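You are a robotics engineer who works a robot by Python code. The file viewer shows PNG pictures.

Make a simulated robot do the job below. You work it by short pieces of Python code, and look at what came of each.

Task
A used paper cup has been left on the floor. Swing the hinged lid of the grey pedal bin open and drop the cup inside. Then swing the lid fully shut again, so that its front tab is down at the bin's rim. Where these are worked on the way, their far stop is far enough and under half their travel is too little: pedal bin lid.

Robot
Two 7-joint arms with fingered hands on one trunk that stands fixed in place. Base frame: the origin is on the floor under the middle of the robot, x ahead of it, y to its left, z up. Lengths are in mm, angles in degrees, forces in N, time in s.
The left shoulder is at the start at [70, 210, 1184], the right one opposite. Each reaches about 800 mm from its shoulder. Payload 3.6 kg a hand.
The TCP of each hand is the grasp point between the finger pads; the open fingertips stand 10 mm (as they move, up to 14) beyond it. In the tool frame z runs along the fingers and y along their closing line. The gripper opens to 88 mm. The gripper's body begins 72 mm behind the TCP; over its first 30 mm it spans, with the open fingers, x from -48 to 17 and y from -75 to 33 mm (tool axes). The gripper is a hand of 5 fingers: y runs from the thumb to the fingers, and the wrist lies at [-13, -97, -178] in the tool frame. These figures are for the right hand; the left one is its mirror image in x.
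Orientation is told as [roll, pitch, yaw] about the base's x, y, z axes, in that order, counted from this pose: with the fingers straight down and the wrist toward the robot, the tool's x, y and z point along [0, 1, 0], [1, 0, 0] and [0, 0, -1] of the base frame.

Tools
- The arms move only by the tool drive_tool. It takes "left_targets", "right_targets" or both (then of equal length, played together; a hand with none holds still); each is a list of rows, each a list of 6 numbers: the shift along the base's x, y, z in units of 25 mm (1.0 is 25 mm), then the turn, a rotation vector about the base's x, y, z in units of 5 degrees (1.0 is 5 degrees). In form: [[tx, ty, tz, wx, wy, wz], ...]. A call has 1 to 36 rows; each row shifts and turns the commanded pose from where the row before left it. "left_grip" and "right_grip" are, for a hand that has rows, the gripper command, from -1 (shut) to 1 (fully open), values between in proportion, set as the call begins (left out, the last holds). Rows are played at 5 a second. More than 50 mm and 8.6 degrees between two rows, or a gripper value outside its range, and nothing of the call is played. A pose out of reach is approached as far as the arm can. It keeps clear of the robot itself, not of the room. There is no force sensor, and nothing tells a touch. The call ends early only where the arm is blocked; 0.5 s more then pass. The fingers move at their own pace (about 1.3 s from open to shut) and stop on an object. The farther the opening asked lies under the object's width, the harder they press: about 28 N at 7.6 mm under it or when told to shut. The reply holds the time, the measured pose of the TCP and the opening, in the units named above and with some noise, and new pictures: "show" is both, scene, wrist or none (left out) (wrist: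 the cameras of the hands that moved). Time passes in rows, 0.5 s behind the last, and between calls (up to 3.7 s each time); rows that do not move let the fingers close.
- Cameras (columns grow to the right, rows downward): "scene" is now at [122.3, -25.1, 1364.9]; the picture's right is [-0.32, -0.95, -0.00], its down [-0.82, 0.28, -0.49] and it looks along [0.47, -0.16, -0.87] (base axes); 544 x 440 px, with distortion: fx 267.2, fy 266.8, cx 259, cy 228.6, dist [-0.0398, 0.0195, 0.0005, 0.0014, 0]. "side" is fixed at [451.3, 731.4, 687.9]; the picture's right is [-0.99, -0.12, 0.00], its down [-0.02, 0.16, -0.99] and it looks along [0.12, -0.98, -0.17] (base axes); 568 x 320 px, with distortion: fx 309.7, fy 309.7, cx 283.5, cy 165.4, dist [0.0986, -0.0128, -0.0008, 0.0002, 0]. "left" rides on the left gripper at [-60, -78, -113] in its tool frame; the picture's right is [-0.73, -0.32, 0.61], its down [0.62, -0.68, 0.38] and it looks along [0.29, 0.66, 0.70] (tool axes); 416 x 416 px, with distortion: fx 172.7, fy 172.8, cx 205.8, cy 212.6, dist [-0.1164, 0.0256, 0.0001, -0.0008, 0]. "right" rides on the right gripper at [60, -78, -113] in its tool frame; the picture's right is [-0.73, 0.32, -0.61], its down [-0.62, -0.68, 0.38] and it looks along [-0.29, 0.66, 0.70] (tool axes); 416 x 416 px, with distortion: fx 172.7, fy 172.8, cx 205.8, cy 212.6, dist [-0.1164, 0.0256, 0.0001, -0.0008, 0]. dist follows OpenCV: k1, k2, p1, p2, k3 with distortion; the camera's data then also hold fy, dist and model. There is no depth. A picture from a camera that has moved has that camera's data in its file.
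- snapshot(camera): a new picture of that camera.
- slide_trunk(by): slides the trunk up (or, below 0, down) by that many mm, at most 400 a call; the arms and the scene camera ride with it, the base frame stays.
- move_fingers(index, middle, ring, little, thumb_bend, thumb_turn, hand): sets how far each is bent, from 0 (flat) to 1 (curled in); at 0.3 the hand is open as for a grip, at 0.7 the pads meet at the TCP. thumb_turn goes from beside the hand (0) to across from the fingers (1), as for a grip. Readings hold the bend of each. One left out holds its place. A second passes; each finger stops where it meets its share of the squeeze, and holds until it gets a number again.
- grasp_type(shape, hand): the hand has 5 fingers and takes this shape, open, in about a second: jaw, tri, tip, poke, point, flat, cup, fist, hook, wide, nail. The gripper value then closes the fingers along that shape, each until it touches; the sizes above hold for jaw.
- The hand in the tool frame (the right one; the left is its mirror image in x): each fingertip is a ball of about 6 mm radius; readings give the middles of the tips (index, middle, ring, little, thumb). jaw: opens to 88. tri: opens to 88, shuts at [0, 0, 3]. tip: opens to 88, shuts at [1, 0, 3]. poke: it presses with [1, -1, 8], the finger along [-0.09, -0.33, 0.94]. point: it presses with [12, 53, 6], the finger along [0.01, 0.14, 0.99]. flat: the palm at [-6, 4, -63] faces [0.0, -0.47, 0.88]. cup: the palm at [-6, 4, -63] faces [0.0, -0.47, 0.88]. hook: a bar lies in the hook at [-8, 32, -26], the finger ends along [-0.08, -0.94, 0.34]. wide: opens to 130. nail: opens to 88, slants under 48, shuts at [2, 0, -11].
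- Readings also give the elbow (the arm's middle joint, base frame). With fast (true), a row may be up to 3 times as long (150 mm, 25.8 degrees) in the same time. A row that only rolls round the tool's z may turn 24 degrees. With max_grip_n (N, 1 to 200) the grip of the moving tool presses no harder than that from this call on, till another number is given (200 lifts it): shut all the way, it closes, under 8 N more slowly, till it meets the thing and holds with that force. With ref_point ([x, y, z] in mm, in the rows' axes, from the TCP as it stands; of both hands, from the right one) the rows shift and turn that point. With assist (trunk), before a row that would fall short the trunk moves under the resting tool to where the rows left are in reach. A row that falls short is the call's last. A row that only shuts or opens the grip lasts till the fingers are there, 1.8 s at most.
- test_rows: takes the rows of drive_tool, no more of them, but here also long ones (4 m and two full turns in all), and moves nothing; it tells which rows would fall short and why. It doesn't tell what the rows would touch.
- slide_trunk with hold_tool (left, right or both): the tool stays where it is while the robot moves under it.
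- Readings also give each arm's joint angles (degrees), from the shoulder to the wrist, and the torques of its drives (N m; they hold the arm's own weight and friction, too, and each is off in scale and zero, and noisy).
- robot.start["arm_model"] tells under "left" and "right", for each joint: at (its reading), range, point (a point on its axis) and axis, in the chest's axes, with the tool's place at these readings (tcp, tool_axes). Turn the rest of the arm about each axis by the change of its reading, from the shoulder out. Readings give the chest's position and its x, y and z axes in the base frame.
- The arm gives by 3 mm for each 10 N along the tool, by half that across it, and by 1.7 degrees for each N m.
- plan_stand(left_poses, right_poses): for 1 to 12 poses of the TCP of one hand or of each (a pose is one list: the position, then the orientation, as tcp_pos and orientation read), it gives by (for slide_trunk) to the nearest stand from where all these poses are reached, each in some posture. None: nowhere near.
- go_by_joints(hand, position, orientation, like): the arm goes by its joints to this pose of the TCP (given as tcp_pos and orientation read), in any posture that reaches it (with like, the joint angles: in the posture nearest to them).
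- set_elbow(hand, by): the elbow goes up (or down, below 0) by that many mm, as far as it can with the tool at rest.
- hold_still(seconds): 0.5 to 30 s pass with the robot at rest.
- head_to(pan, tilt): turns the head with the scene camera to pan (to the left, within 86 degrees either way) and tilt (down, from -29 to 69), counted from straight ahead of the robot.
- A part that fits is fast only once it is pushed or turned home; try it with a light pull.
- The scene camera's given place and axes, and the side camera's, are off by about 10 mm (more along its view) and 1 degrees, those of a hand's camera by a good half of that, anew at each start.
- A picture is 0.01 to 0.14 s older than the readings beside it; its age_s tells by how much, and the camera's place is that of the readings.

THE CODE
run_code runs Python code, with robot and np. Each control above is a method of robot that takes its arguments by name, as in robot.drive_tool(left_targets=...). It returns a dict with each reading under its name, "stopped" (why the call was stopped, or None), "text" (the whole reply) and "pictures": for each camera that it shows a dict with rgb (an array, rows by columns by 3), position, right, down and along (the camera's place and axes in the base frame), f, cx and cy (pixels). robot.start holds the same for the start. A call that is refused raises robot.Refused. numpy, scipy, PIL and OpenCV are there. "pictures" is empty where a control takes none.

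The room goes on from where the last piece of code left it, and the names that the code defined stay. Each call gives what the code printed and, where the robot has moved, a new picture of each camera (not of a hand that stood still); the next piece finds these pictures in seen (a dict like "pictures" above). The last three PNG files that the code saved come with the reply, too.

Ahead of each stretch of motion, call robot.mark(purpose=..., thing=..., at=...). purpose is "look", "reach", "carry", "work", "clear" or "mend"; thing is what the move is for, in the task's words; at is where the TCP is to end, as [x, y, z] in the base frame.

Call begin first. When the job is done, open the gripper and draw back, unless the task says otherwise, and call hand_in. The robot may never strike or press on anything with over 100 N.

Request:
begin()

```text
The code runs in /workdir/runs/start0.
time_s: 0.0
left_tcp_pos: [537.1, 111.2, 815.0]
left_orientation: [0.0, 0.1, 0.1]
left_width: 87.9
left_shape: jaw
left_bend: [0.3, 0.3, 0.3, 0.3, 0.3, 0.97]
left_fingertips: [[-4.8, 48.6, 1.3], [8.6, 50.1, 2.9], [22.9, 50.1, 0.1], [36.3, 47.4, -16.2], [-1.0, -50.0, 0.5]]
left_joint angles: [19.2, 11.9, -27.4, 101.4, 2.0, -80.1, 29.2]
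left_joint torques: [9.08, 0.25, 2.5, 4.92, -0.19, 0.45, -0.01]
left_elbow: [195.6, 259.6, 907.4]
right_tcp_pos: [392.2, -349.1, 827.8]
right_orientation: [0.1, 0.1, 0.0]
right_width: 87.5
right_shape: jaw
right_bend: [0.3, 0.3, 0.3, 0.3, 0.3, 0.97]
right_fingertips: [[4.6, 49.4, 2.1], [-9.0, 50.4, 3.0], [-23.2, 49.9, 0.4], [-35.9, 47.4, -15.3], [0.1, -50.3, 0.7]]
right_joint angles: [-28.2, 66.2, 2.8, 126.4, 32.9, -52.0, 41.8]
right_joint torques: [3.64, 8.47, 4.47, 3.12, -0.29, 0.39, -0.1]
right_elbow: [38.6, -492.1, 1064.8]
trunk travel left (down, up): [-720.0, 220.0]
chest position: [2.7, -1.7, 1184.1]
chest axes: [[1.0, -0.0004, -0.0017], [0.0004, 1.0, 0.0011], [0.0017, -0.0011, 1.0]]
head pan, tilt: [-18.6, 60.2]
at 0 s; pictures: scene, right, left, side
```

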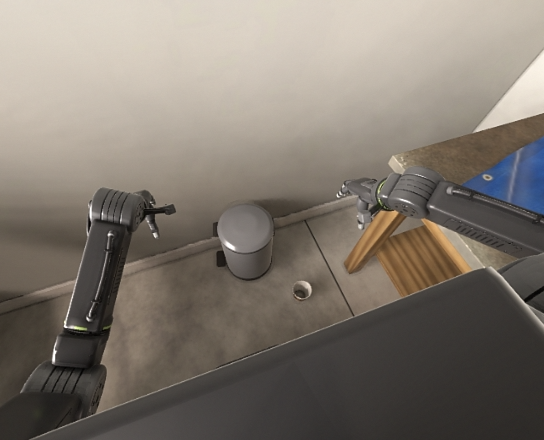

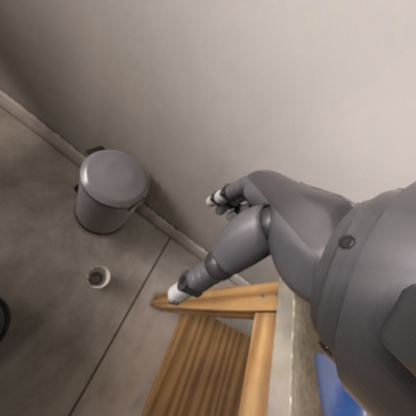

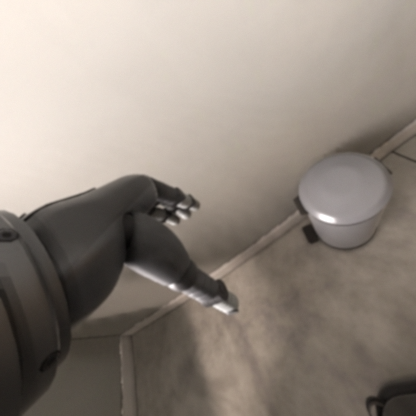

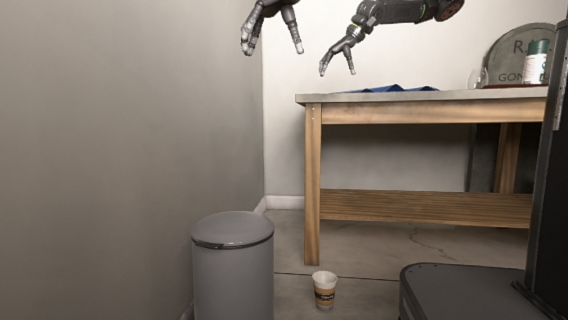

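```python
import numpy as np, cv2, json
from PIL import Image
st=robot.start
print(st.keys())
for k,v in st['pictures'].items():
    print(k,{a:(b if a!='rgb' else b.shape) for a,b in v.items()})
print(st['arm_model'])
def crop(p,box,s,name):
    im=Image.fromarray(np.asarray(p['rgb']).astype(np.uint8)).crop(box)
    im=im.resize((im.width*s,im.height*s),Image.BICUBIC); im.save(name)
P=st['pictures']
crop(P['scene'],(200,180,330,315),8,'a.png')
crop(P['side'],(170,190,360,320),6,'b.png')
crop(P['right'],(55,130,185,300),6,'c.png')
```

```text
dict_keys(['stopped', 'text', 'time_s', 'left_tcp_pos', 'left_orientation', 'left_width', 'left_shape', 'left_bend', 'left_fingertips', 'left_joint angles', 'left_joint torques', 'left_elbow', 'right_tcp_pos', 'right_orientation', 'right_width', 'right_shape', 'right_bend', 'right_fingertips', 'right_joint angles', 'right_joint torques', 'right_elbow', 'trunk travel left (down, up)', 'chest position', 'chest axes', 'head pan, tilt', 'pictures', 'arm_model'])
scene {'position': array([ 122.3,  -25.1, 1364.9]), 'right': array([-3.192e-01, -9.477e-01, -5.000e-04]), 'down': array([-0.8236,  0.2777, -0.4945]), 'along': array([ 0.4688, -0.1574, -0.8692]), 'f': 267.2, 'cx': 259.0, 'cy': 228.6, 'fy': 266.8, 'dist': array([-0.0398,  0.0195,  0.0005,  0.0014,  0.    ]), 'model': 'radial', 'age_s': 0.113, 'rgb': (440, 544, 3)}
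right {'position': array([ 313.9, -289.3,  940.5]), 'right': array([ 0.3247, -0.7241,  0.6085]), 'down': array([-0.6811, -0.6254, -0.3808]), 'along': array([ 0.6563, -0.2907, -0.6962]), 'f': 172.7, 'cx': 205.8, 'cy': 212.6, 'fy': 172.8, 'dist': array([-1.164e-01,  2.560e-02,  1.000e-04, -8.000e-04,  0.000e+00]), 'model': 'radial', 'age_s': 0.102, 'rgb': (416, 416, 3)}
left {'position': array([459.9,  50. , 926.4]), 'right': array([-0.3246, -0.7246, -0.6079]), 'down': array([-0.681 ,  0.6251, -0.3814]), 'along': array([ 0.6564,  0.2902, -0.6964]), 'f': 172.7, 'cx': 205.8, 'cy': 212.6, 'fy': 172.8, 'dist': array([-1.164e-01,  2.560e-02,  1.000e-04, -8.000e-04,  0.000e+00]), 'model': 'radial', 'age_s': 0.101, 'rgb': (416, 416, 3)}
side {'position': array([451.3, 731.4, 687.9]), 'right': array([-0.993 , -0.1181,  0.    ]), 'down': array([-0.0196,  0.1647, -0.9862]), 'along': array([ 0.1165, -0.9792, -0.1658]), 'f': 309.7, 'cx': 283.5, 'cy': 165.4, 'fy': 309.7, 'dist': array([ 0.0986, -0.0128, -0.0008,  0.0002,  0.    ]), 'model': 'radial', 'age_s': 0.129, 'rgb': (320, 568, 3)}
{'left': {'at': [19.25, 11.91, -27.36, 101.36, 2.0, -80.13, 29.25], 'range': [[-66.0, 170.0], [-23.0, 147.0], [-147.0, 147.0], [2.0, 144.0], [-164.0, 164.0], [-81.0, 81.0], [-172.0, 172.0]], 'point': [[67.9, 143.7, 0.1], [67.9, 211.6, 0.0], [97.8, 230.5, -85.0], [192.7, 261.5, -277.3], [280.4, 220.0, -266.8], [436.6, 124.7, -190.9], [469.8, 124.6, -234.8]], 'axis': [[0.0, -1.0, 0.0011], [0.9435, 0.0004, 0.3313], [-0.3241, -0.2054, 0.9234], [-0.3729, -0.8694, -0.3243], [-0.7886, 0.4811, -0.383], [-0.3897, -0.8728, -0.294], [-0.6038, 0.0011, 0.7972]], 'slides': [False, False, False, False, False, False, False], 'tcp': [533.9, 111.9, -368.5], 'tool_axes': [[0.0003, 1.0, -0.0012], [1.0, -0.0003, 0.0024], [0.0024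, -0.0012, -1.0]]}, 'right': {'at': [-28.2, 66.24, 2.83, 126.36, 32.87, -52.04, 41.83], 'range': [[-66.0, 170.0], [-23.0, 147.0], [-147.0, 147.0], [2.0, 144.0], [-164.0, 164.0], [-81.0, 81.0], [-172.0, 172.0]], 'point': [[67.9, -141.1, 0.4], [67.9, -209.0, 0.5], [50.5, -293.2, -32.1], [36.0, -490.5, -120.8], [125.3, -463.2, -149.2], [291.5, -359.0, -176.3], [324.7, -359.0, -220.2]], 'axis': [[0.0, -1.0, 0.0011], [-0.8821, 0.0005, 0.4711], [-0.1898, -0.9156, -0.3544], [0.3871, -0.4015, 0.83], [0.8391, 0.5265, -0.1367], [0.5325, -0.7439, 0.4037], [0.6036, -0.0007, -0.7973]], 'slides': [False, False, False, False, False, False, False], 'tcp': [388.7, -346.6, -353.9], 'tool_axes': [[-0.0011, 1.0, -0.0016], [1.0, 0.0011, 0.0022], [0.0022, -0.0016, -1.0]]}}
at 0 s; pictures: a.png, b.png, c.png
```

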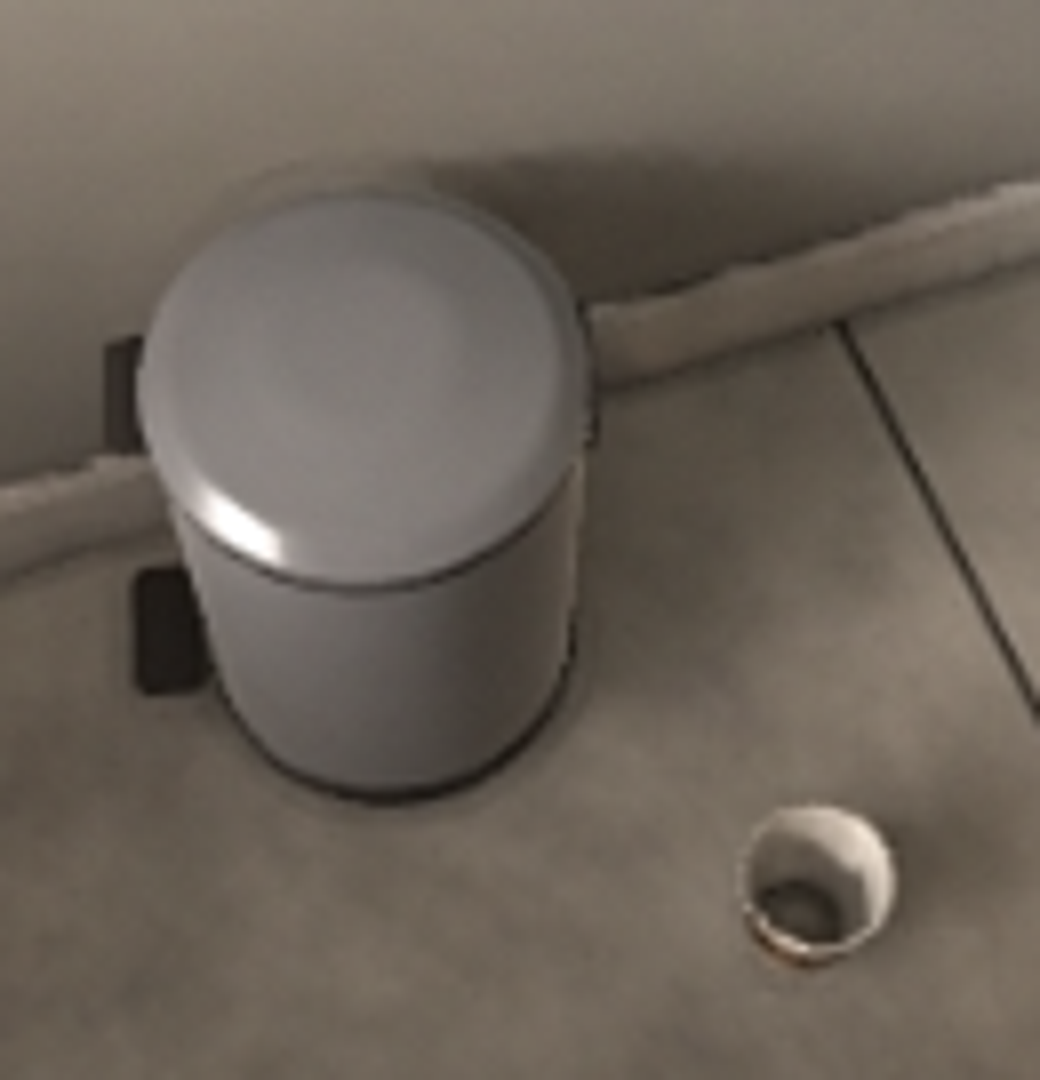

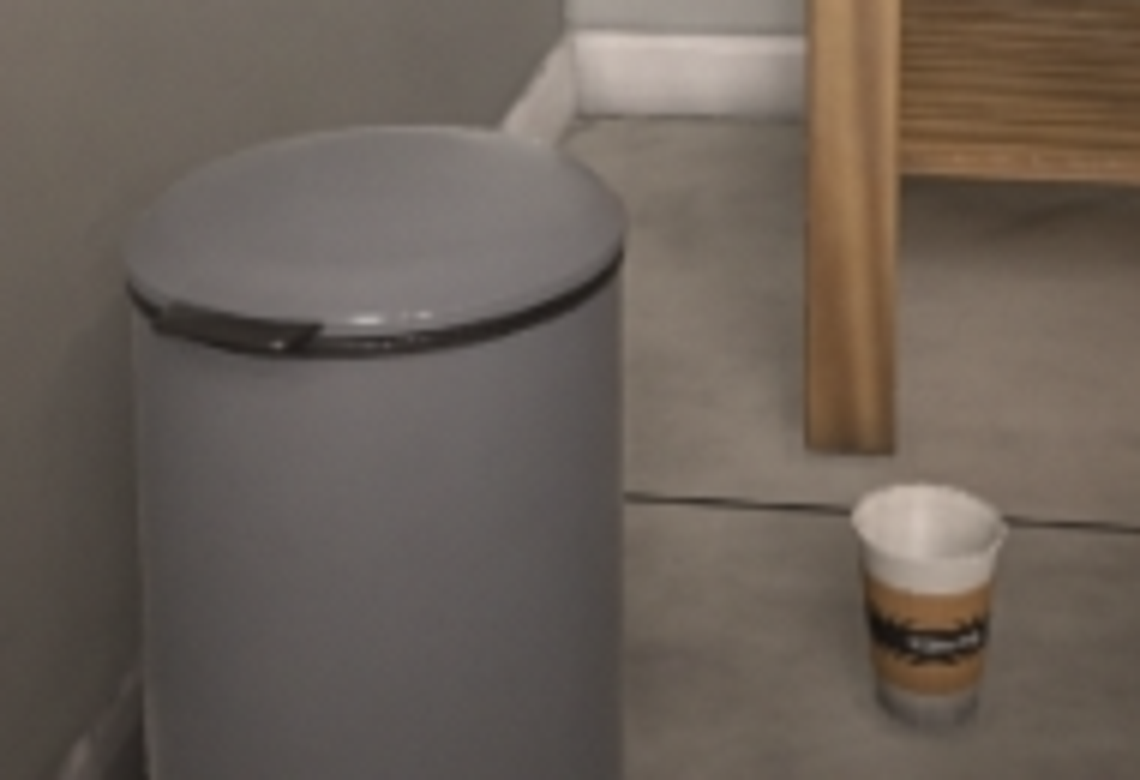

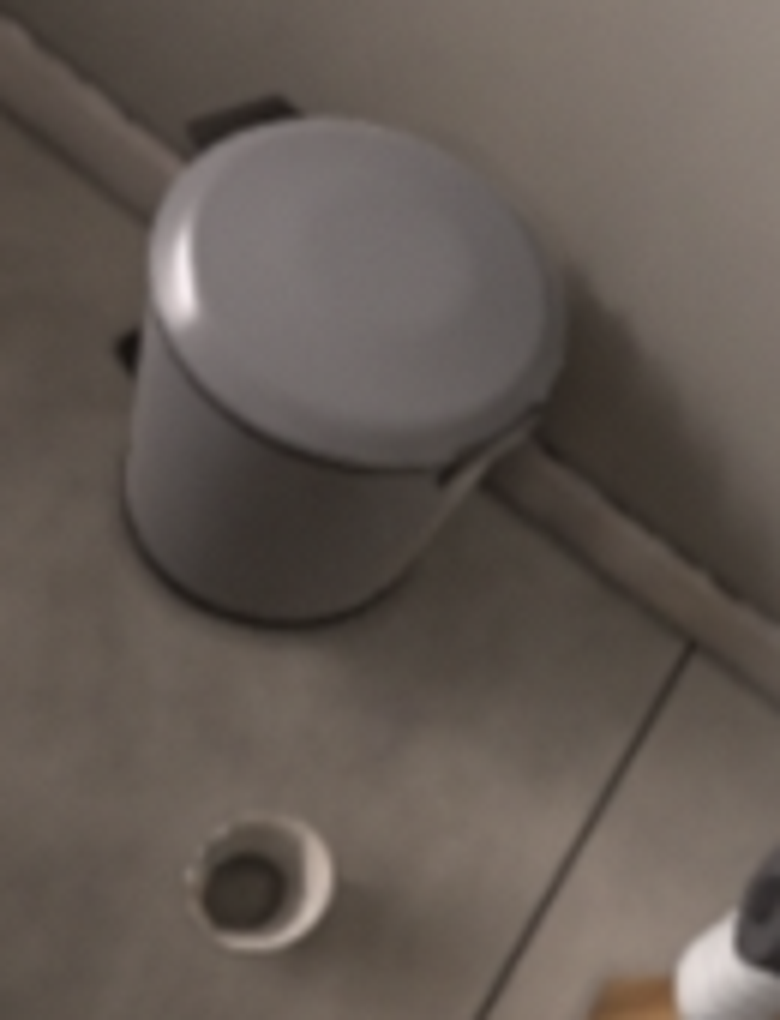

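```python
def K(p): return np.array([[p['f'],0,p['cx']],[0,p['fy'],p['cy']],[0,0,1.]])
def Rm(p): return np.array([p['right'],p['down'],p['along']])
def ray(p,uv):
    n=cv2.undistortPointsIter(np.array([[uv]],float),K(p),np.array(p['dist'],float),None,None,(cv2.TERM_CRITERIA_COUNT|cv2.TERM_CRITERIA_EPS,100,1e-9))[0,0]
    d=Rm(p).T@np.array([n[0],n[1],1.]); return np.array(p['position'],float),d/np.linalg.norm(d)
def proj(p,X):
    X=np.atleast_2d(np.array(X,float)); c=(X-p['position'])@Rm(p).T
    return cv2.projectPoints(c,np.zeros(3),np.zeros(3),K(p),np.array(p['dist'],float))[0][:,0]
def onz(p,uv,z):
    o,d=ray(p,uv); return o+d*(z-o[2])/d[2]
def tri(obs):
    A=np.zeros((3,3));b=np.zeros(3)
    for p,uv in obs:
        o,d=ray(p,uv);M=np.eye(3)-np.outer(d,d);A+=M;b+=M@o
    X=np.linalg.solve(A,b)
    return X.round(1),[np.round(proj(p,X)[0]-uv,1) for p,uv in obs]
def c2p(x,y,box,s): return (box[0]+(x+.5)/s-.5,box[1]+(y+.5)/s-.5)
S=lambda x,y:c2p(x,y,(200,180),8); D=lambda x,y:c2p(x,y,(170,190),6); R_=lambda x,y:c2p(x,y,(55,130),6)
print('cup rim',tri([(P['scene'],S(819,879)),(P['side'],D(929,523)),(P['right'],R_(260,884))]))
print('cup base',onz(P['side'],D(926,705),0), onz(P['scene'],S(798,917),5),onz(P['right'],R_(245,892),5))
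print('tab c1',tri([(P['scene'],S(105,452)),(P['side'],D(287,349)),(P['right'],R_(188,128))]))
print('tab c2',tri([(P['scene'],S(105,345)),(P['side'],D(153,327)),(P['right'],R_(280,95))]))
print('lid c',tri([(P['scene'],S(365,385)),(P['side'],D(375,235)),(P['right'],R_(358,292))]))
print('wall',onz(P['scene'],S(838,322),0),onz(P['scene'],S(0,585),0),onz(P['scene'],(20,310),0),onz(P['right'],R_(695,645),0))
print('leg',onz(P['side'],D(850,452),0),onz(P['scene'],(349,272),0))
crop(P['left'],(280,135,410,265),8,'a.png')
crop(P['scene'],(0,0,544,440),2,'b.png')
crop(P['side'],(0,0,568,320),2,'c.png')
```

```text
cup rim (array([ 425. , -335.2,  100.5]), [array([-2., -1.]), array([1., 0.]), array([0.8, 1.8])])
cup base [ 429.4988805  -309.60504718    0.        ] [ 420.88496001 -343.6988061     5.        ] [ 431.9075574  -327.02914889    5.        ]
tab c1 (array([708.5,  -4.3, 345.3]), [array([-1.2, -1.2]), array([ 0.8, -0.3]), array([-0.3,  1.6])])
tab c2 (array([773.2, -18.8, 346.7]), [array([-1.5, -1. ]), array([ 1. , -0.5]), array([0. , 1.7])])
lid c (array([ 705.7, -146.6,  339.6]), [array([-2.1, -0.7]), array([2.4, 0.4]), array([1.7, 0.9])])
wall [ 829.25257575 -548.90930311    0.        ] [817.54486622  93.2055196    0.        ] [ 795.70735667 1039.15028902    0.        ] [ 842.28920509 -536.84429171    0.        ]
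leg [ 483.14404635 -612.92771393    0.        ] [ 447.59222611 -646.27655944    0.        ]
at 0 s; pictures: a.png, b.png, c.png
```

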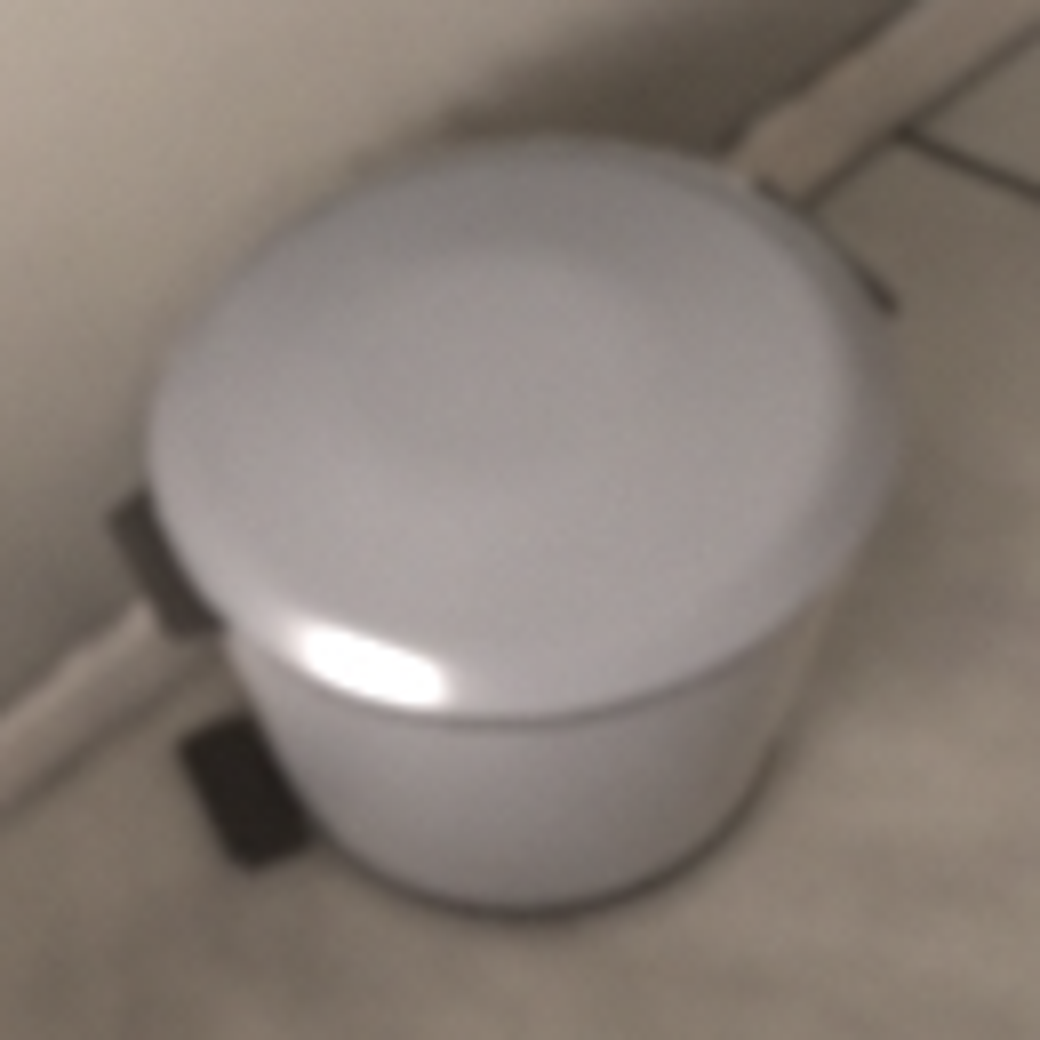

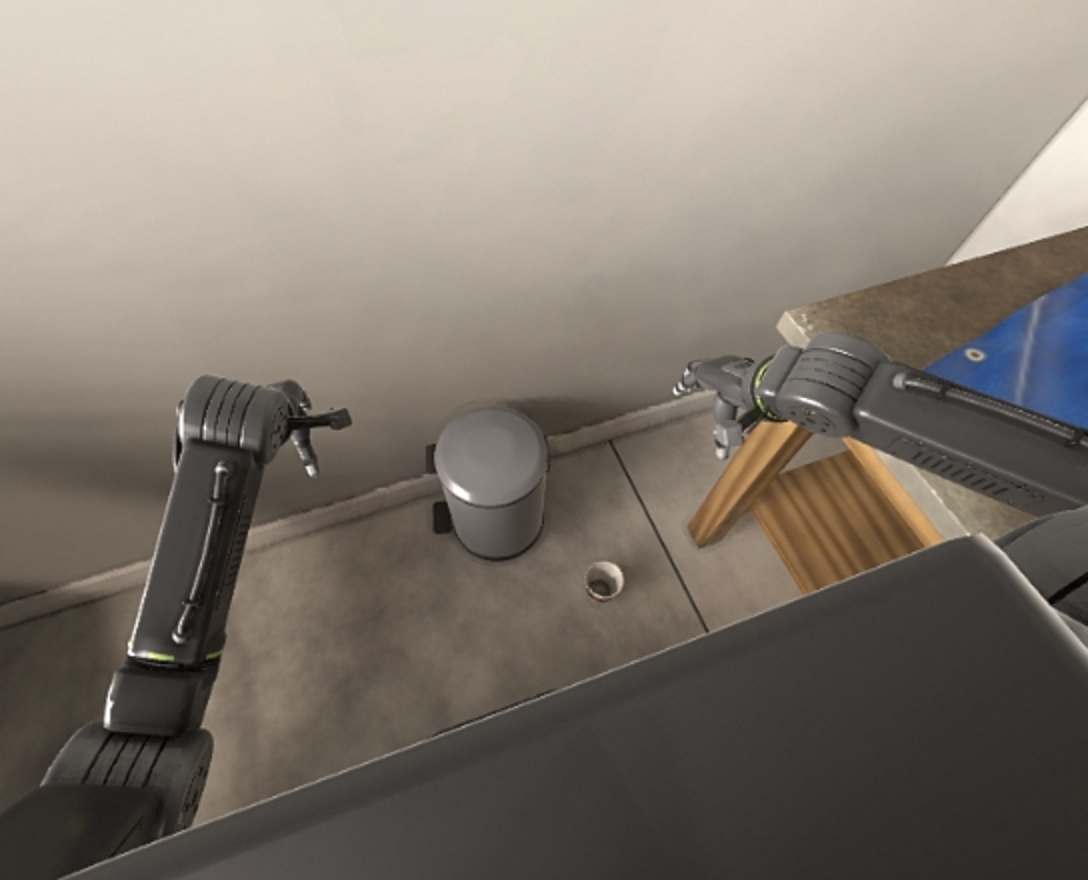

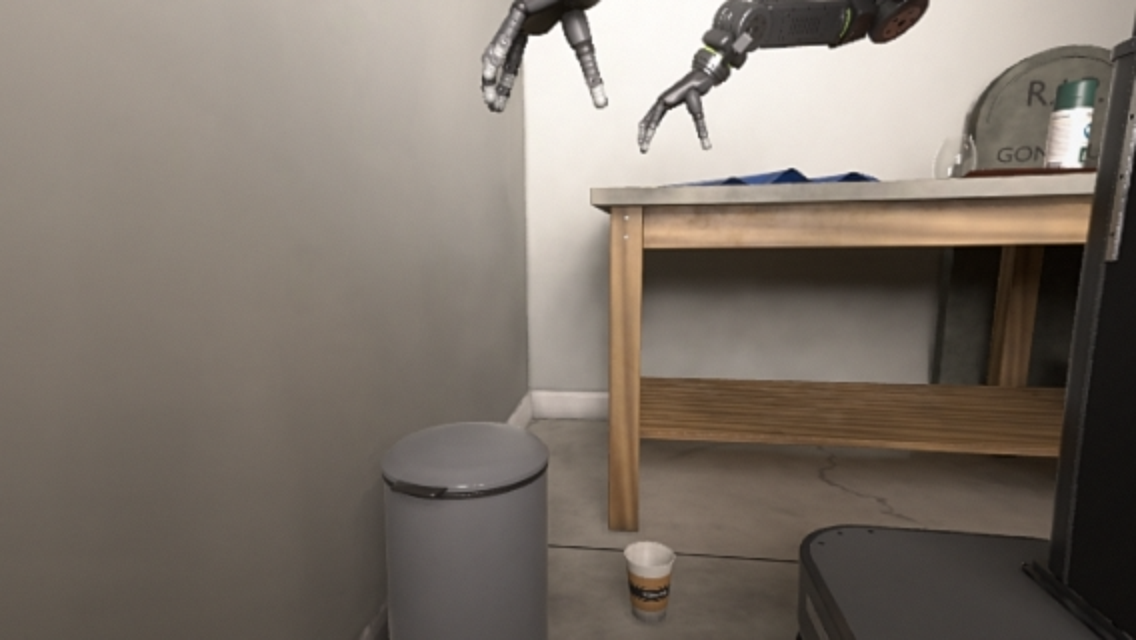

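```python
from scipy.spatial.transform import Rotation as Rot
R0=np.array([[0,1,0],[1,0,0],[0,0,-1.]]).T
def Rori(o): return Rot.from_euler('xyz',o,degrees=True).as_matrix()@R0
def oriR(R): return Rot.from_matrix(R@R0.T).as_euler('xyz',degrees=True)
def tips(r,h): return np.array(r[h+'_tcp_pos'])+np.array(r[h+'_fingertips'])@Rori(r[h+'_orientation']).T
def avg(cam,n=6):
    ims=[]
    for i in range(n):
        r=robot.snapshot(camera=cam); p=r['pictures'][cam]; ims.append(p['rgb'].astype(float))
    p=dict(p); p['rgb']=np.mean(ims,0).round().astype(np.uint8); return p
A0={c:avg(c) for c in ['scene','side','left','right']}
H=lambda x,y:c2p(x,y,(0,0),2)
print('table corner',tri([(P['scene'],H(787,312)),(P['side'],H(591,189))]))
X,_=tri([(P['scene'],H(787,312)),(P['side'],H(591,189))])
print(onz(P['scene'],H(968,535),X[2]),onz(P['scene'],H(900,455),X[2]),onz(P['right'],(293,293),X[2]),onz(P['right'],(294,410),X[2]))
def over(p,box,s,name,pts=(),lines=(),gain=1.0):
    im=np.clip(np.asarray(p['rgb']).astype(float)*gain,0,255).astype(np.uint8)[box[1]:box[3],box[0]:box[2]]
    im=cv2.resize(im,None,fx=s,fy=s,interpolation=cv2.INTER_CUBIC)
    f=lambda uv:((uv-np.array(box[:2])+.5)*s-.5)
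    for X in pts:
        u=f(proj(p,X)[0]); cv2.circle(im,(int(round(u[0])),int(round(u[1]))),3,(255,0,0),-1)
    for L in lines:
        u=f(proj(p,L)); cv2.polylines(im,[u.round().astype(np.int32)],False,(0,255,0),1)
    if name: Image.fromarray(im).save(name)
    return im
T=np.vstack([tips(st,'left'),tips(st,'right')])
over(A0['side'],(230,0,370,90),8,'a.png',T)
over(A0['scene'],(320,165,400,245),10,'b.png',T)
over(A0['scene'],(110,175,190,255),10,'c.png',T)
```

```text
table corner (array([ 560.2, -609.7,  765.5]), [array([-0.1, -0.3]), array([0.2, 0.1])])
[ 170.142271  -614.1450682  765.5      ] [ 289.97221384 -608.64986416  765.5       ] [ 468.9491076  -598.35585009  765.5       ] [ 303.81786156 -611.09961495  765.5       ]
at 0 s; pictures: a.png, b.png, c.png
```

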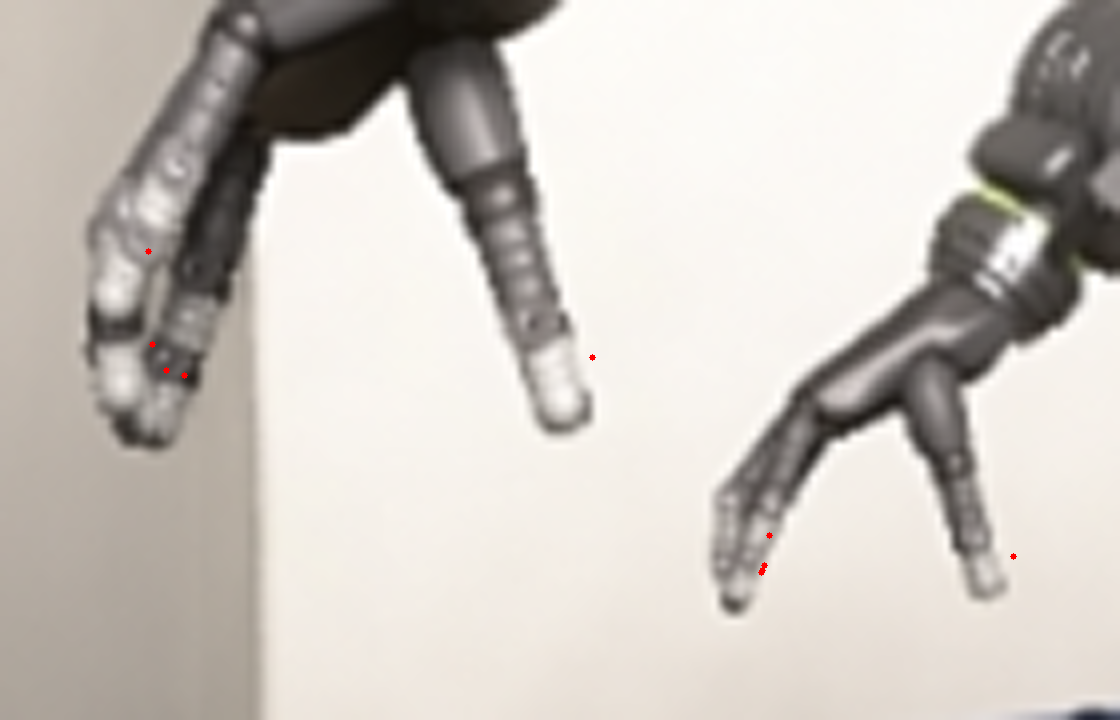

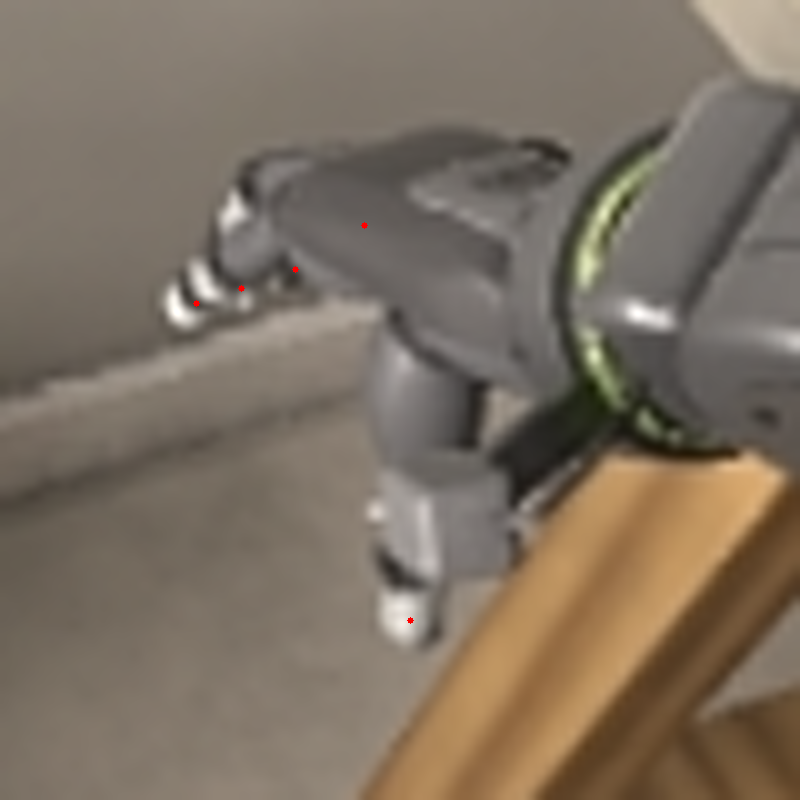

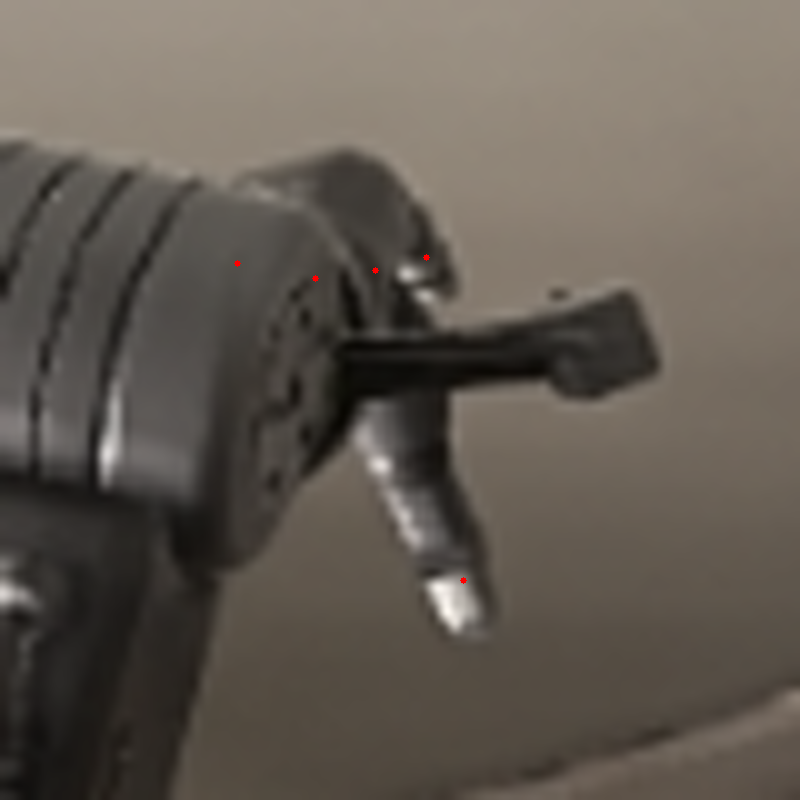

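```python
over(A0['right'],(150,170,270,320),7,'a.png',tips(st,'right'))
over(A0['left'],(140,175,260,325),7,'b.png',tips(st,'left'))
over(A0['side'],(180,200,290,270),10,'c.png',gain=1.5)
```

```text
at 0 s; pictures: a.png, b.png, c.png
```

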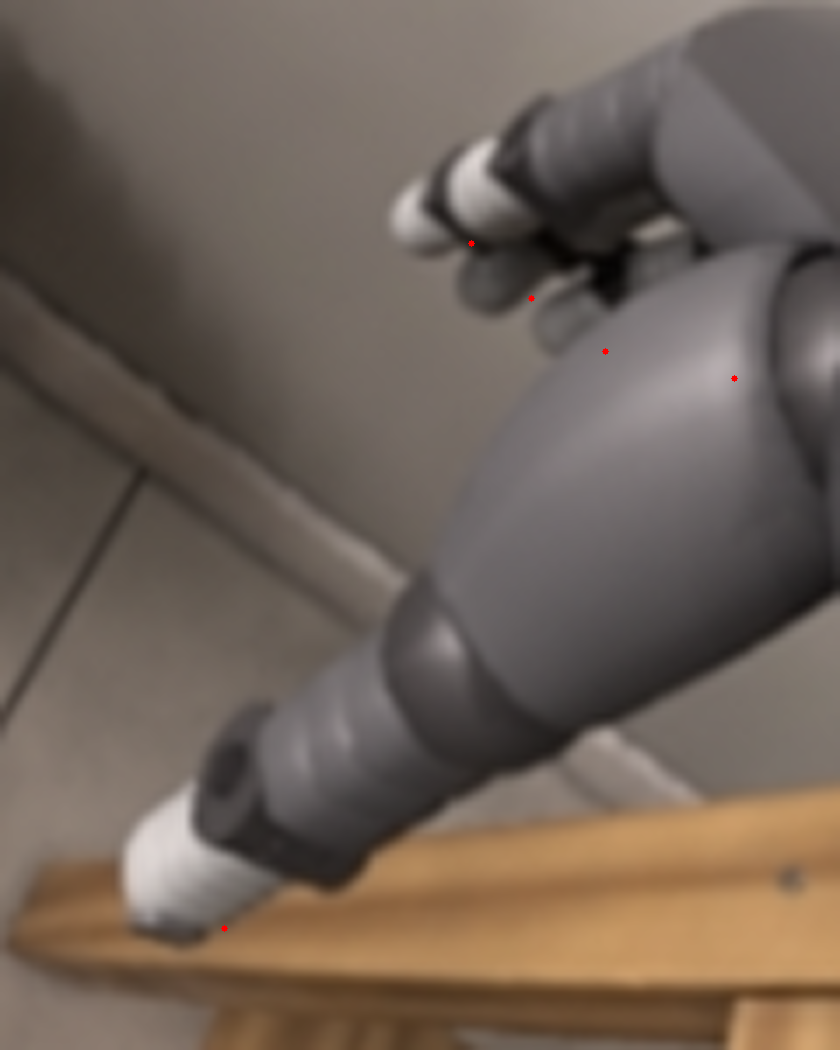

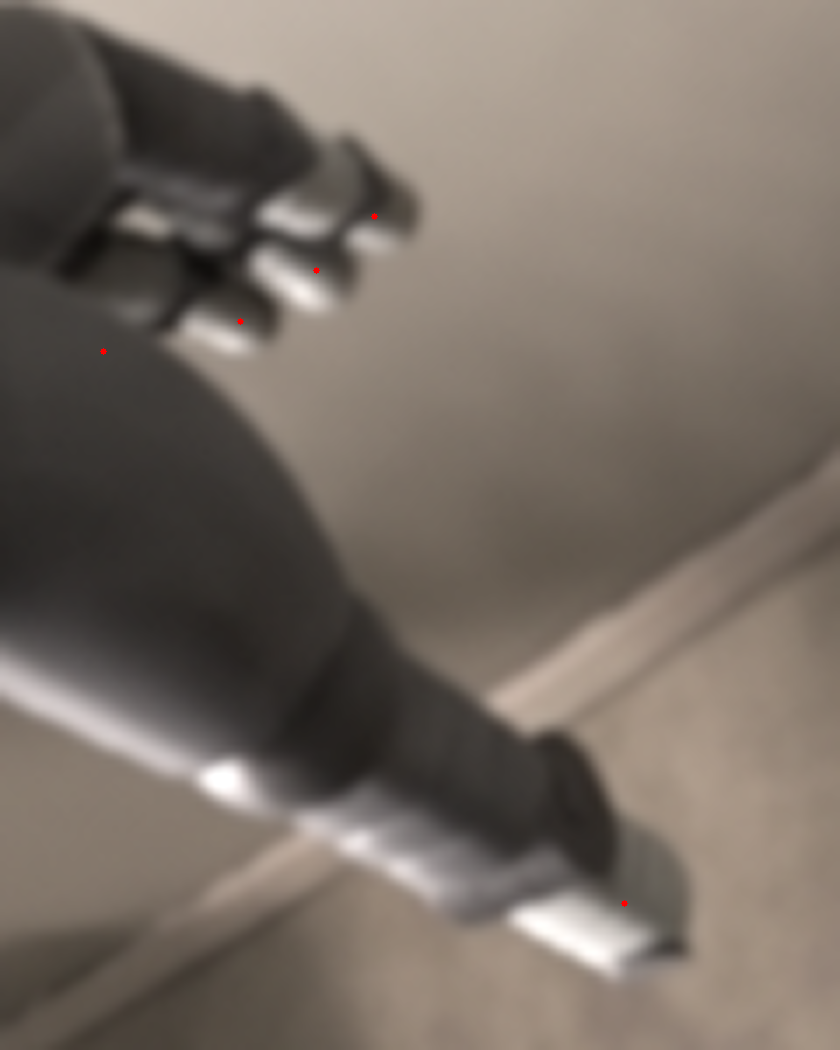

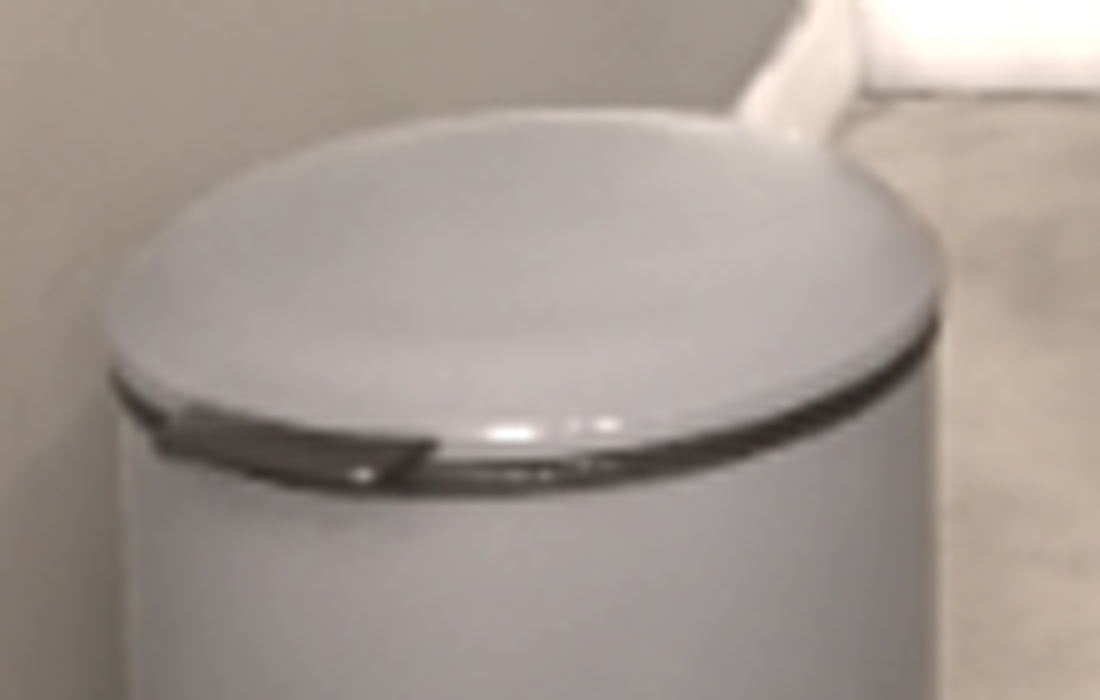

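```python
from scipy.optimize import least_squares
CAMS=['scene','side','left','right']
def corr(p,c):
    q=dict(p); R=Rm(p); Rn=Rot.from_rotvec(np.radians(c[3:])).as_matrix()@R
    q['position']=np.array(p['position'])+R.T@c[:3]; q['right'],q['down'],q['along']=Rn; return q
TL,TR=tips(st,'left'),tips(st,'right')
L_=lambda x,y:c2p(x,y,(280,135),8)
known=[('side',P['side'],c2p(562,405,(230,0),8),TL[4],.7),('side',P['side'],c2p(155,424,(230,0),8),TL[0],1),('side',P['side'],c2p(114,296,(230,0),8),TL[3],1),
('side',P['side'],c2p(986,585,(230,0),8),TR[4],.7),('side',P['side'],c2p(735,598,(230,0),8),TR[1],.7),
('scene',P['scene'],c2p(406,622,(320,165),10),TR[4],.7),('scene',P['scene'],c2p(185,305,(320,165),10),TR[0],.7),('scene',P['scene'],c2p(465,612,(110,175),10),TL[4],1),
('right',P['right'],c2p(425,220,(150,170),7),TR[0],1),('right',P['right'],c2p(493,280,(150,170),7),TR[1],1),('right',P['right'],c2p(565,322,(150,170),7),TR[2],1),('right',P['right'],c2p(180,890,(150,170),7),TR[4],2),
('left',P['left'],c2p(384,215,(140,175),7),TL[0],1),('left',P['left'],c2p(320,275,(140,175),7),TL[1],1),('left',P['left'],c2p(245,320,(140,175),7),TL[2],1),('left',P['left'],c2p(635,918,(140,175),7),TL[4],2)]
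free={'cup':[('scene',P['scene'],S(819,879)),('side',P['side'],D(929,523)),('right',P['right'],R_(260,884))],
't1':[('scene',P['scene'],S(105,452)),('side',P['side'],c2p(385,480,(180,200),10)),('right',P['right'],R_(188,128)),('left',P['left'],L_(175,640))],
't2':[('scene',P['scene'],S(105,345)),('side',P['side'],c2p(155,445,(180,200),10)),('right',P['right'],R_(280,95)),('left',P['left'],L_(107,520))],
'h1':[('scene',P['scene'],S(597,443)),('right',P['right'],R_(440,480)),('left',P['left'],L_(897,310))],
'crack':[('scene',P['scene'],S(838,322)),('right',P['right'],c2p(143,470,(150,170),7)),('left',P['left'],L_(900,132))],
'table':[('scene',P['scene'],H(787,312)),('side',P['side'],H(591,189))]}
zfix={'crack':0}
def BA():
    names=list(free); x0=np.concatenate([np.zeros(24)]+[tri([(p,uv) for c,p,uv in free[n]])[0] for n in names])
    def res(x):
        C={c:x[6*i:6*i+6] for i,c in enumerate(CAMS)}; r=[]
        for c in CAMS:
            s=np.array([6,6,9,.7,.7,.7]) if c in('scene','side') else np.array([3.5,3.5,4,.4,.4,.4]); r+=list(C[c]/s)
        for c,p,uv,X,s in known: r+=list((proj(corr(p,C[c]),X)[0]-uv)/s)
        for i,n in enumerate(names):
            X=x[24+3*i:27+3*i]
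            for c,p,uv in free[n]: r+=list((proj(corr(p,C[c]),X)[0]-uv)/.6)
            if n in zfix: r.append((X[2]-zfix[n])/1.)
        return np.array(r)
    s=least_squares(res,x0,loss='soft_l1'); x=s.x
    C={c:x[6*i:6*i+6] for i,c in enumerate(CAMS)}; PT={n:x[24+3*i:27+3*i] for i,n in enumerate(names)}
    cov=np.linalg.inv(s.jac.T@s.jac); sd=np.sqrt(np.diag(cov))
    for c in C: print(c,C[c].round(2))
    for i,n in enumerate(names): print(n,PT[n].round(1),sd[24+3*i:27+3*i].round(1))
    print('res max',np.abs(s.fun).max().round(2),'rms',np.sqrt((s.fun**2).mean()).round(2))
    return C,PT
C,PT=BA()
cc=lambda c,p:corr(p,C[c])
zl=(PT['t1'][2]+PT['t2'][2])/2
def circ(pts):
    pts=np.array(pts)[:,:2]; A=np.c_[2*pts,np.ones(len(pts))]; s=np.linalg.lstsq(A,(pts**2).sum(1),rcond=None)[0]; r=np.sqrt(s[2]+s[0]**2+s[1]**2); return s[:2].round(1),round(r,1),(np.linalg.norm(pts-s[:2],axis=1)-r).round(1)
print(circ([onz(cc('scene',P['scene']),S(*q),zl) for q in [(138,390),(175,500),(270,570),(365,587),(470,562),(555,490),(590,380),(540,255),(365,190),(200,255)]]))
print(circ([onz(cc('left',P['left']),L_(*q),zl) for q in [(147,450),(220,605),(350,695),(510,720),(700,675),(850,560),(900,430),(800,215),(560,135),(300,215)]]))
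print(circ([onz(cc('right',P['right']),R_(*q),zl) for q in [(150,260),(185,360),(280,440),(400,467),(540,400),(568,310),(490,180),(320,118),(200,150)]]))
print(circ([onz(cc('side',P['side']),c2p(*q,(180,200),10),zl) for q in [(103,325),(560,450),(750,412),(880,350),(945,275),(850,160),(580,108),(250,175)]]))
print('cup',circ([onz(cc('scene',P['scene']),S(*q),PT['cup'][2]) for q in [(741,880),(819,805),(898,878),(820,953)]]),circ([onz(cc('side',P['side']),D(*q),PT['cup'][2]) for q in [(851,520),(925,484),(1008,526),(930,562)]]))
print('cup base',onz(cc('side',P['side']),D(926,703),0),onz(cc('side',P['side']),D(876,700),0),onz(cc('side',P['side']),D(978,705),0))
```

```text
scene [ 1.74  0.62 -1.11 -0.41  0.11 -0.8 ]
side [ 3.23 -5.12 -6.34 -0.26 -0.2  -0.46]
left [-0.32 -0.61  1.17  0.23  0.16 -0.63]
right [ 4.97  1.84 -2.7   0.48 -0.27  0.05]
cup [ 423.9 -338.4  106.6] [3.9 4.2 6.2]
t1 [709.  -11.2 351.4] [3.4 2.9 4.6]
t2 [774.4 -25.6 352.2] [3.7 3.  4.7]
h1 [ 637.3 -266.6  336.2] [4.2 3.6 6.5]
crack [ 8.350e+02 -5.517e+02  1.000e-01] [6.1 5.6 1. ]
table [ 549.5 -602.1  777.3] [2.8 4.3 3.1]
res max 6.72 rms 0.89
(array([ 706.8, -156.7]), np.float64(125.7), array([-0.9, -0.9,  0.2,  1.2,  1.1, -0.6, -1.8,  0.7,  0.6,  0.4]))
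(array([ 707.1, -156.3]), np.float64(126.5), array([ 1. , -2.3,  0.8,  1.3,  0.6,  0. , -1.9, -0.7,  2.8, -1.7]))
(array([ 709.8, -155.5]), np.float64(126.5), array([-1.3, -0.5,  1.2,  0.8, -2.2,  1.1,  0.4, -0.9,  1.3]))
(array([ 713.4, -173.7]), np.float64(139.6), array([-10.6,   9.6,   6.1,  -2.1,  -8.7,  -8.6,  14.2,  -2.1]))
cup (array([ 423.8, -339.2]), np.float64(46.5), array([ 0.7, -0.7,  0.7, -0.8])) (array([ 424. , -340.1]), np.float64(46.5), array([ 0.9, -0.8,  0.8, -0.9]))
cup base [ 425.61520639 -323.71504957    0.        ] [ 455.68312025 -323.1021694     0.        ] [ 394.509628   -325.54598711    0.        ]
at 0 s; pictures: none, as the robot has not moved
```

```python
AM=st['arm_model']
def fk(h,q):
    m=AM[h]; R=np.eye(3); t=np.zeros(3); pts=[];axs=[]
    for i in range(7):
        p=np.array(m['point'][i]); ax=np.array(m['axis'][i]); ax=ax/np.linalg.norm(ax)
        pts.append(R@p+t); axs.append(R@ax)
        Ri=Rot.from_rotvec(ax*np.radians(q[i]-m['at'][i])).as_matrix()
        t=R@(p-Ri@p)+t; R=R@Ri
    return R@np.array(m['tcp'])+t, R@np.array(m['tool_axes']).T, np.array(pts), np.array(axs)
def ik(h,X,R,q0,zc,w=0.05):
    rg=np.array(AM[h]['range']); ch=np.array([2.7,-1.7,zc])
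    def f(q):
        p,Rr,_,_=fk(h,q); return np.r_[p+ch-X,Rot.from_matrix(Rr@R.T).as_rotvec()*300,w*(q-q0)]
    s=least_squares(f,np.clip(q0,rg[:,0]+.1,rg[:,1]-.1),bounds=(rg[:,0],rg[:,1])); 
    return s.x,np.linalg.norm(s.fun[:6]),fk(h,s.x)[2]+ch
psi=np.radians(13); a_=np.array([np.cos(psi),-np.sin(psi),0]); u_=np.array([np.sin(psi),np.cos(psi),0]); n_=np.array([0,0,1.])
CB=np.array([708.5,-156,0]); HG=CB-130*u_+340*n_
def lidR(th): return Rot.from_rotvec(a_*np.radians(th)).as_matrix()
def lidP(X,th): return HG+lidR(th)@(np.array(X)-HG)
G0=CB-20*a_+133*u_+350*n_
from scipy.spatial.transform import Slerp
def interp(X0,Ra,X1,Rb,n):
    sl=Slerp([0,1],Rot.from_matrix([Ra,Rb])); return [(X0+(X1-X0)*t,sl(t).as_matrix()) for t in np.linspace(0,1,n+1)[1:]]
np.set_printoptions(suppress=True,linewidth=160)
for by in (-600,-680):
    zc=1184+by; q=np.array(st['right_joint angles']); X=np.array(st['right_tcp_pos'])+[0,0,by]; Rg=Rori([0,-70,-10])
    print('by',by)
    path=interp(X,Rori([0,0,0]),G0,Rg,12)+[(lidP(G0,t),lidR(t)@Rg) for t in range(10,111,10)]
    for i,(X,R) in enumerate(path):
        q,e,pts=ik('right',X,R,q,zc)
        if i%3==2 or i==len(path)-1: print(i,X.round(),q.round(),round(e,1),'el',pts[3].round(),'wr',pts[5].round())
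    print(robot.plan_stand(right_poses=[list(G0)+[0,-70,-10],list(lidP(G0,100))+list(oriR(lidR(100)@Rg)),[424,-339,85,0,0,0],[695,-145,400,0,0,0]])['text'])
for uv in [(800,555),(815,533),(850,525),(1050,537),(830,600),(880,640)]:
    print(uv,[onz(cc('side',P['side']),H(*uv),z).round() for z in (250,300)])
print(onz(cc('scene',P['scene']),H(495,708),270),onz(cc('left',P['left']),(395,382),270),onz(cc('right',P['right']),(9,318),270))
```

```text
by -600
2 [ 474. -267.  258.] [ -5.  44. -15. 126.   6. -60.  43.] 0.0 el [  79. -420.  359.] wr [ 328. -271.  399.]
5 [ 556. -186.  289.] [  7.  24. -25. 116. -21. -54.  46.] 0.0 el [ 132. -326.  305.] wr [ 374. -180.  379.]
8 [ 637. -104.  319.] [ 17.   6. -30.  94. -56. -41.  64.] 0.0 el [ 187. -231.  300.] wr [437. -89. 351.]
11 [719. -22. 350.] [ 40.  -5. -43.  52. -92. -51. 110.] 0.1 el [ 281. -163.  365.] wr [520.   0. 320.]
14 [710. -61. 480.] [ 38.  -5. -31.  77. -77. -50. 106.] 0.0 el [ 277. -170.  359.] wr [515. -21. 443.]
17 [ 687. -158.  573.] [ 38.  -4. -16.  96. -58. -53. 105.] 0.0 el [ 279. -181.  360.] wr [497. -99. 538.]
20 [ 658. -288.  603.] [ 37.  -1.   2. 108. -36. -56. 109.] 0.0 el [ 280. -204.  358.] wr [ 470. -214.  580.]
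22 [ 637. -375.  584.] [ 36.   1.  15. 110. -21. -58. 114.] 0.0 el [ 273. -223.  352.] wr [ 451. -295.  572.]
by: -700.0
by -680
2 [ 474. -267.  198.] [ -3.  46. -14. 129.   9. -63.  43.] 0.0 el [  86. -428.  286.] wr [ 328. -271.  339.]
5 [ 556. -186.  249.] [ 11.  27. -26. 121. -17. -61.  45.] 0.0 el [ 151. -339.  236.] wr [ 374. -180.  339.]
8 [ 637. -104.  299.] [ 23.  10. -33. 101. -45. -51.  56.] 0.0 el [ 213. -250.  234.] wr [437. -89. 331.]
11 [719. -22. 350.] [ 41.  -3. -41.  68. -78. -49.  90.] 0.0 el [ 289. -177.  289.] wr [520.   0. 320.]
14 [710. -61. 480.] [ 44.  -6. -29.  83. -66. -52.  91.] 0.0 el [ 301. -166.  305.] wr [515. -21. 443.]
17 [ 687. -158.  573.] [ 47.  -7. -14.  97. -51. -58.  94.] 0.0 el [ 314. -169.  320.] wr [497. -99. 538.]
20 [ 658. -288.  603.] [ 50.  -5.   5. 106. -34. -63.  99.] 0.0 el [ 323. -186.  329.] wr [ 470. -214.  580.]
22 [ 637. -375.  584.] [ 50.  -4.  19. 109. -23. -65. 104.] 0.0 el [ 322. -201.  327.] wr [ 451. -295.  572.]
by: -700.0
(800, 555) [array([ 226., -100.,  250.]), array([251.,  -6., 300.])]
(815, 533) [array([ 189., -167.,  250.]), array([218., -65., 300.])]
(850, 525) [array([ 131., -200.,  250.]), array([167., -95., 300.])]
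(1050, 537) [array([-131., -206.,  250.]), array([ -66., -100.,  300.])]
(830, 600) [array([218.,   2., 250.]), array([244.,  84., 300.])]
(880, 640) [array([187.,  69., 250.]), array([217., 144., 300.])]
[224.65576072  -5.15018101 270.        ] [279.26064994  85.95087539 270.        ] [ 216.58264227 -213.42772994  270.        ]
at 0 s; pictures: scene, side
```

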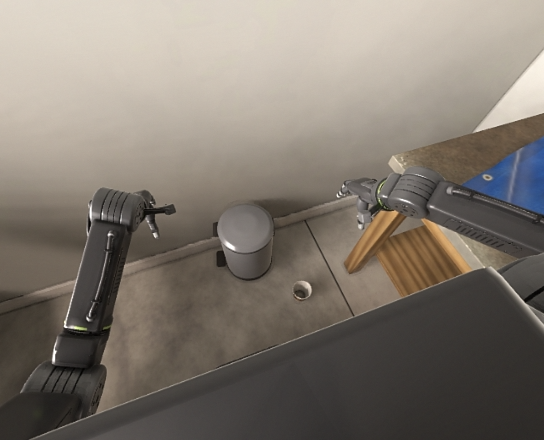

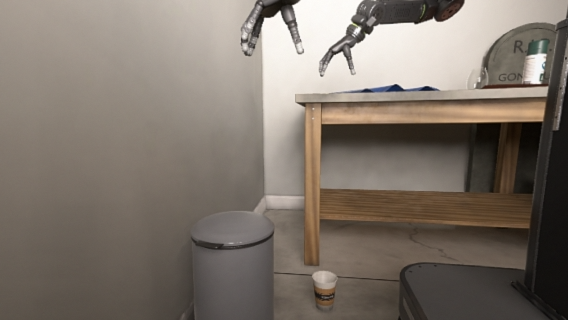

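```python
for nm,p in dict(tab=list(G0)+[0,-70,-10],tab2=list(G0)+[0,-60,0],tab3=list(G0)+[0,-70,5],open=list(lidP(G0,100))+list(oriR(lidR(100)@Rg)),cup=[424,-339,85,0,0,0],drop=[695,-145,400,0,0,0]).items():
    print(nm,robot.plan_stand(right_poses=[[float(v) for v in p]])['text'])
print(robot.plan_stand(right_poses=[[float(v) for v in list(G0)+[0,-70,-10]]],left_poses=[[480,300,300,0,0,0]])['text'])
```

```text
tab by: -700.0
tab2 by: -700.0
tab3 by: -600.0
open by: -400.0
cup by: -600.0
drop by: -600.0
by: -700.0
at 0 s; pictures: scene, side
```

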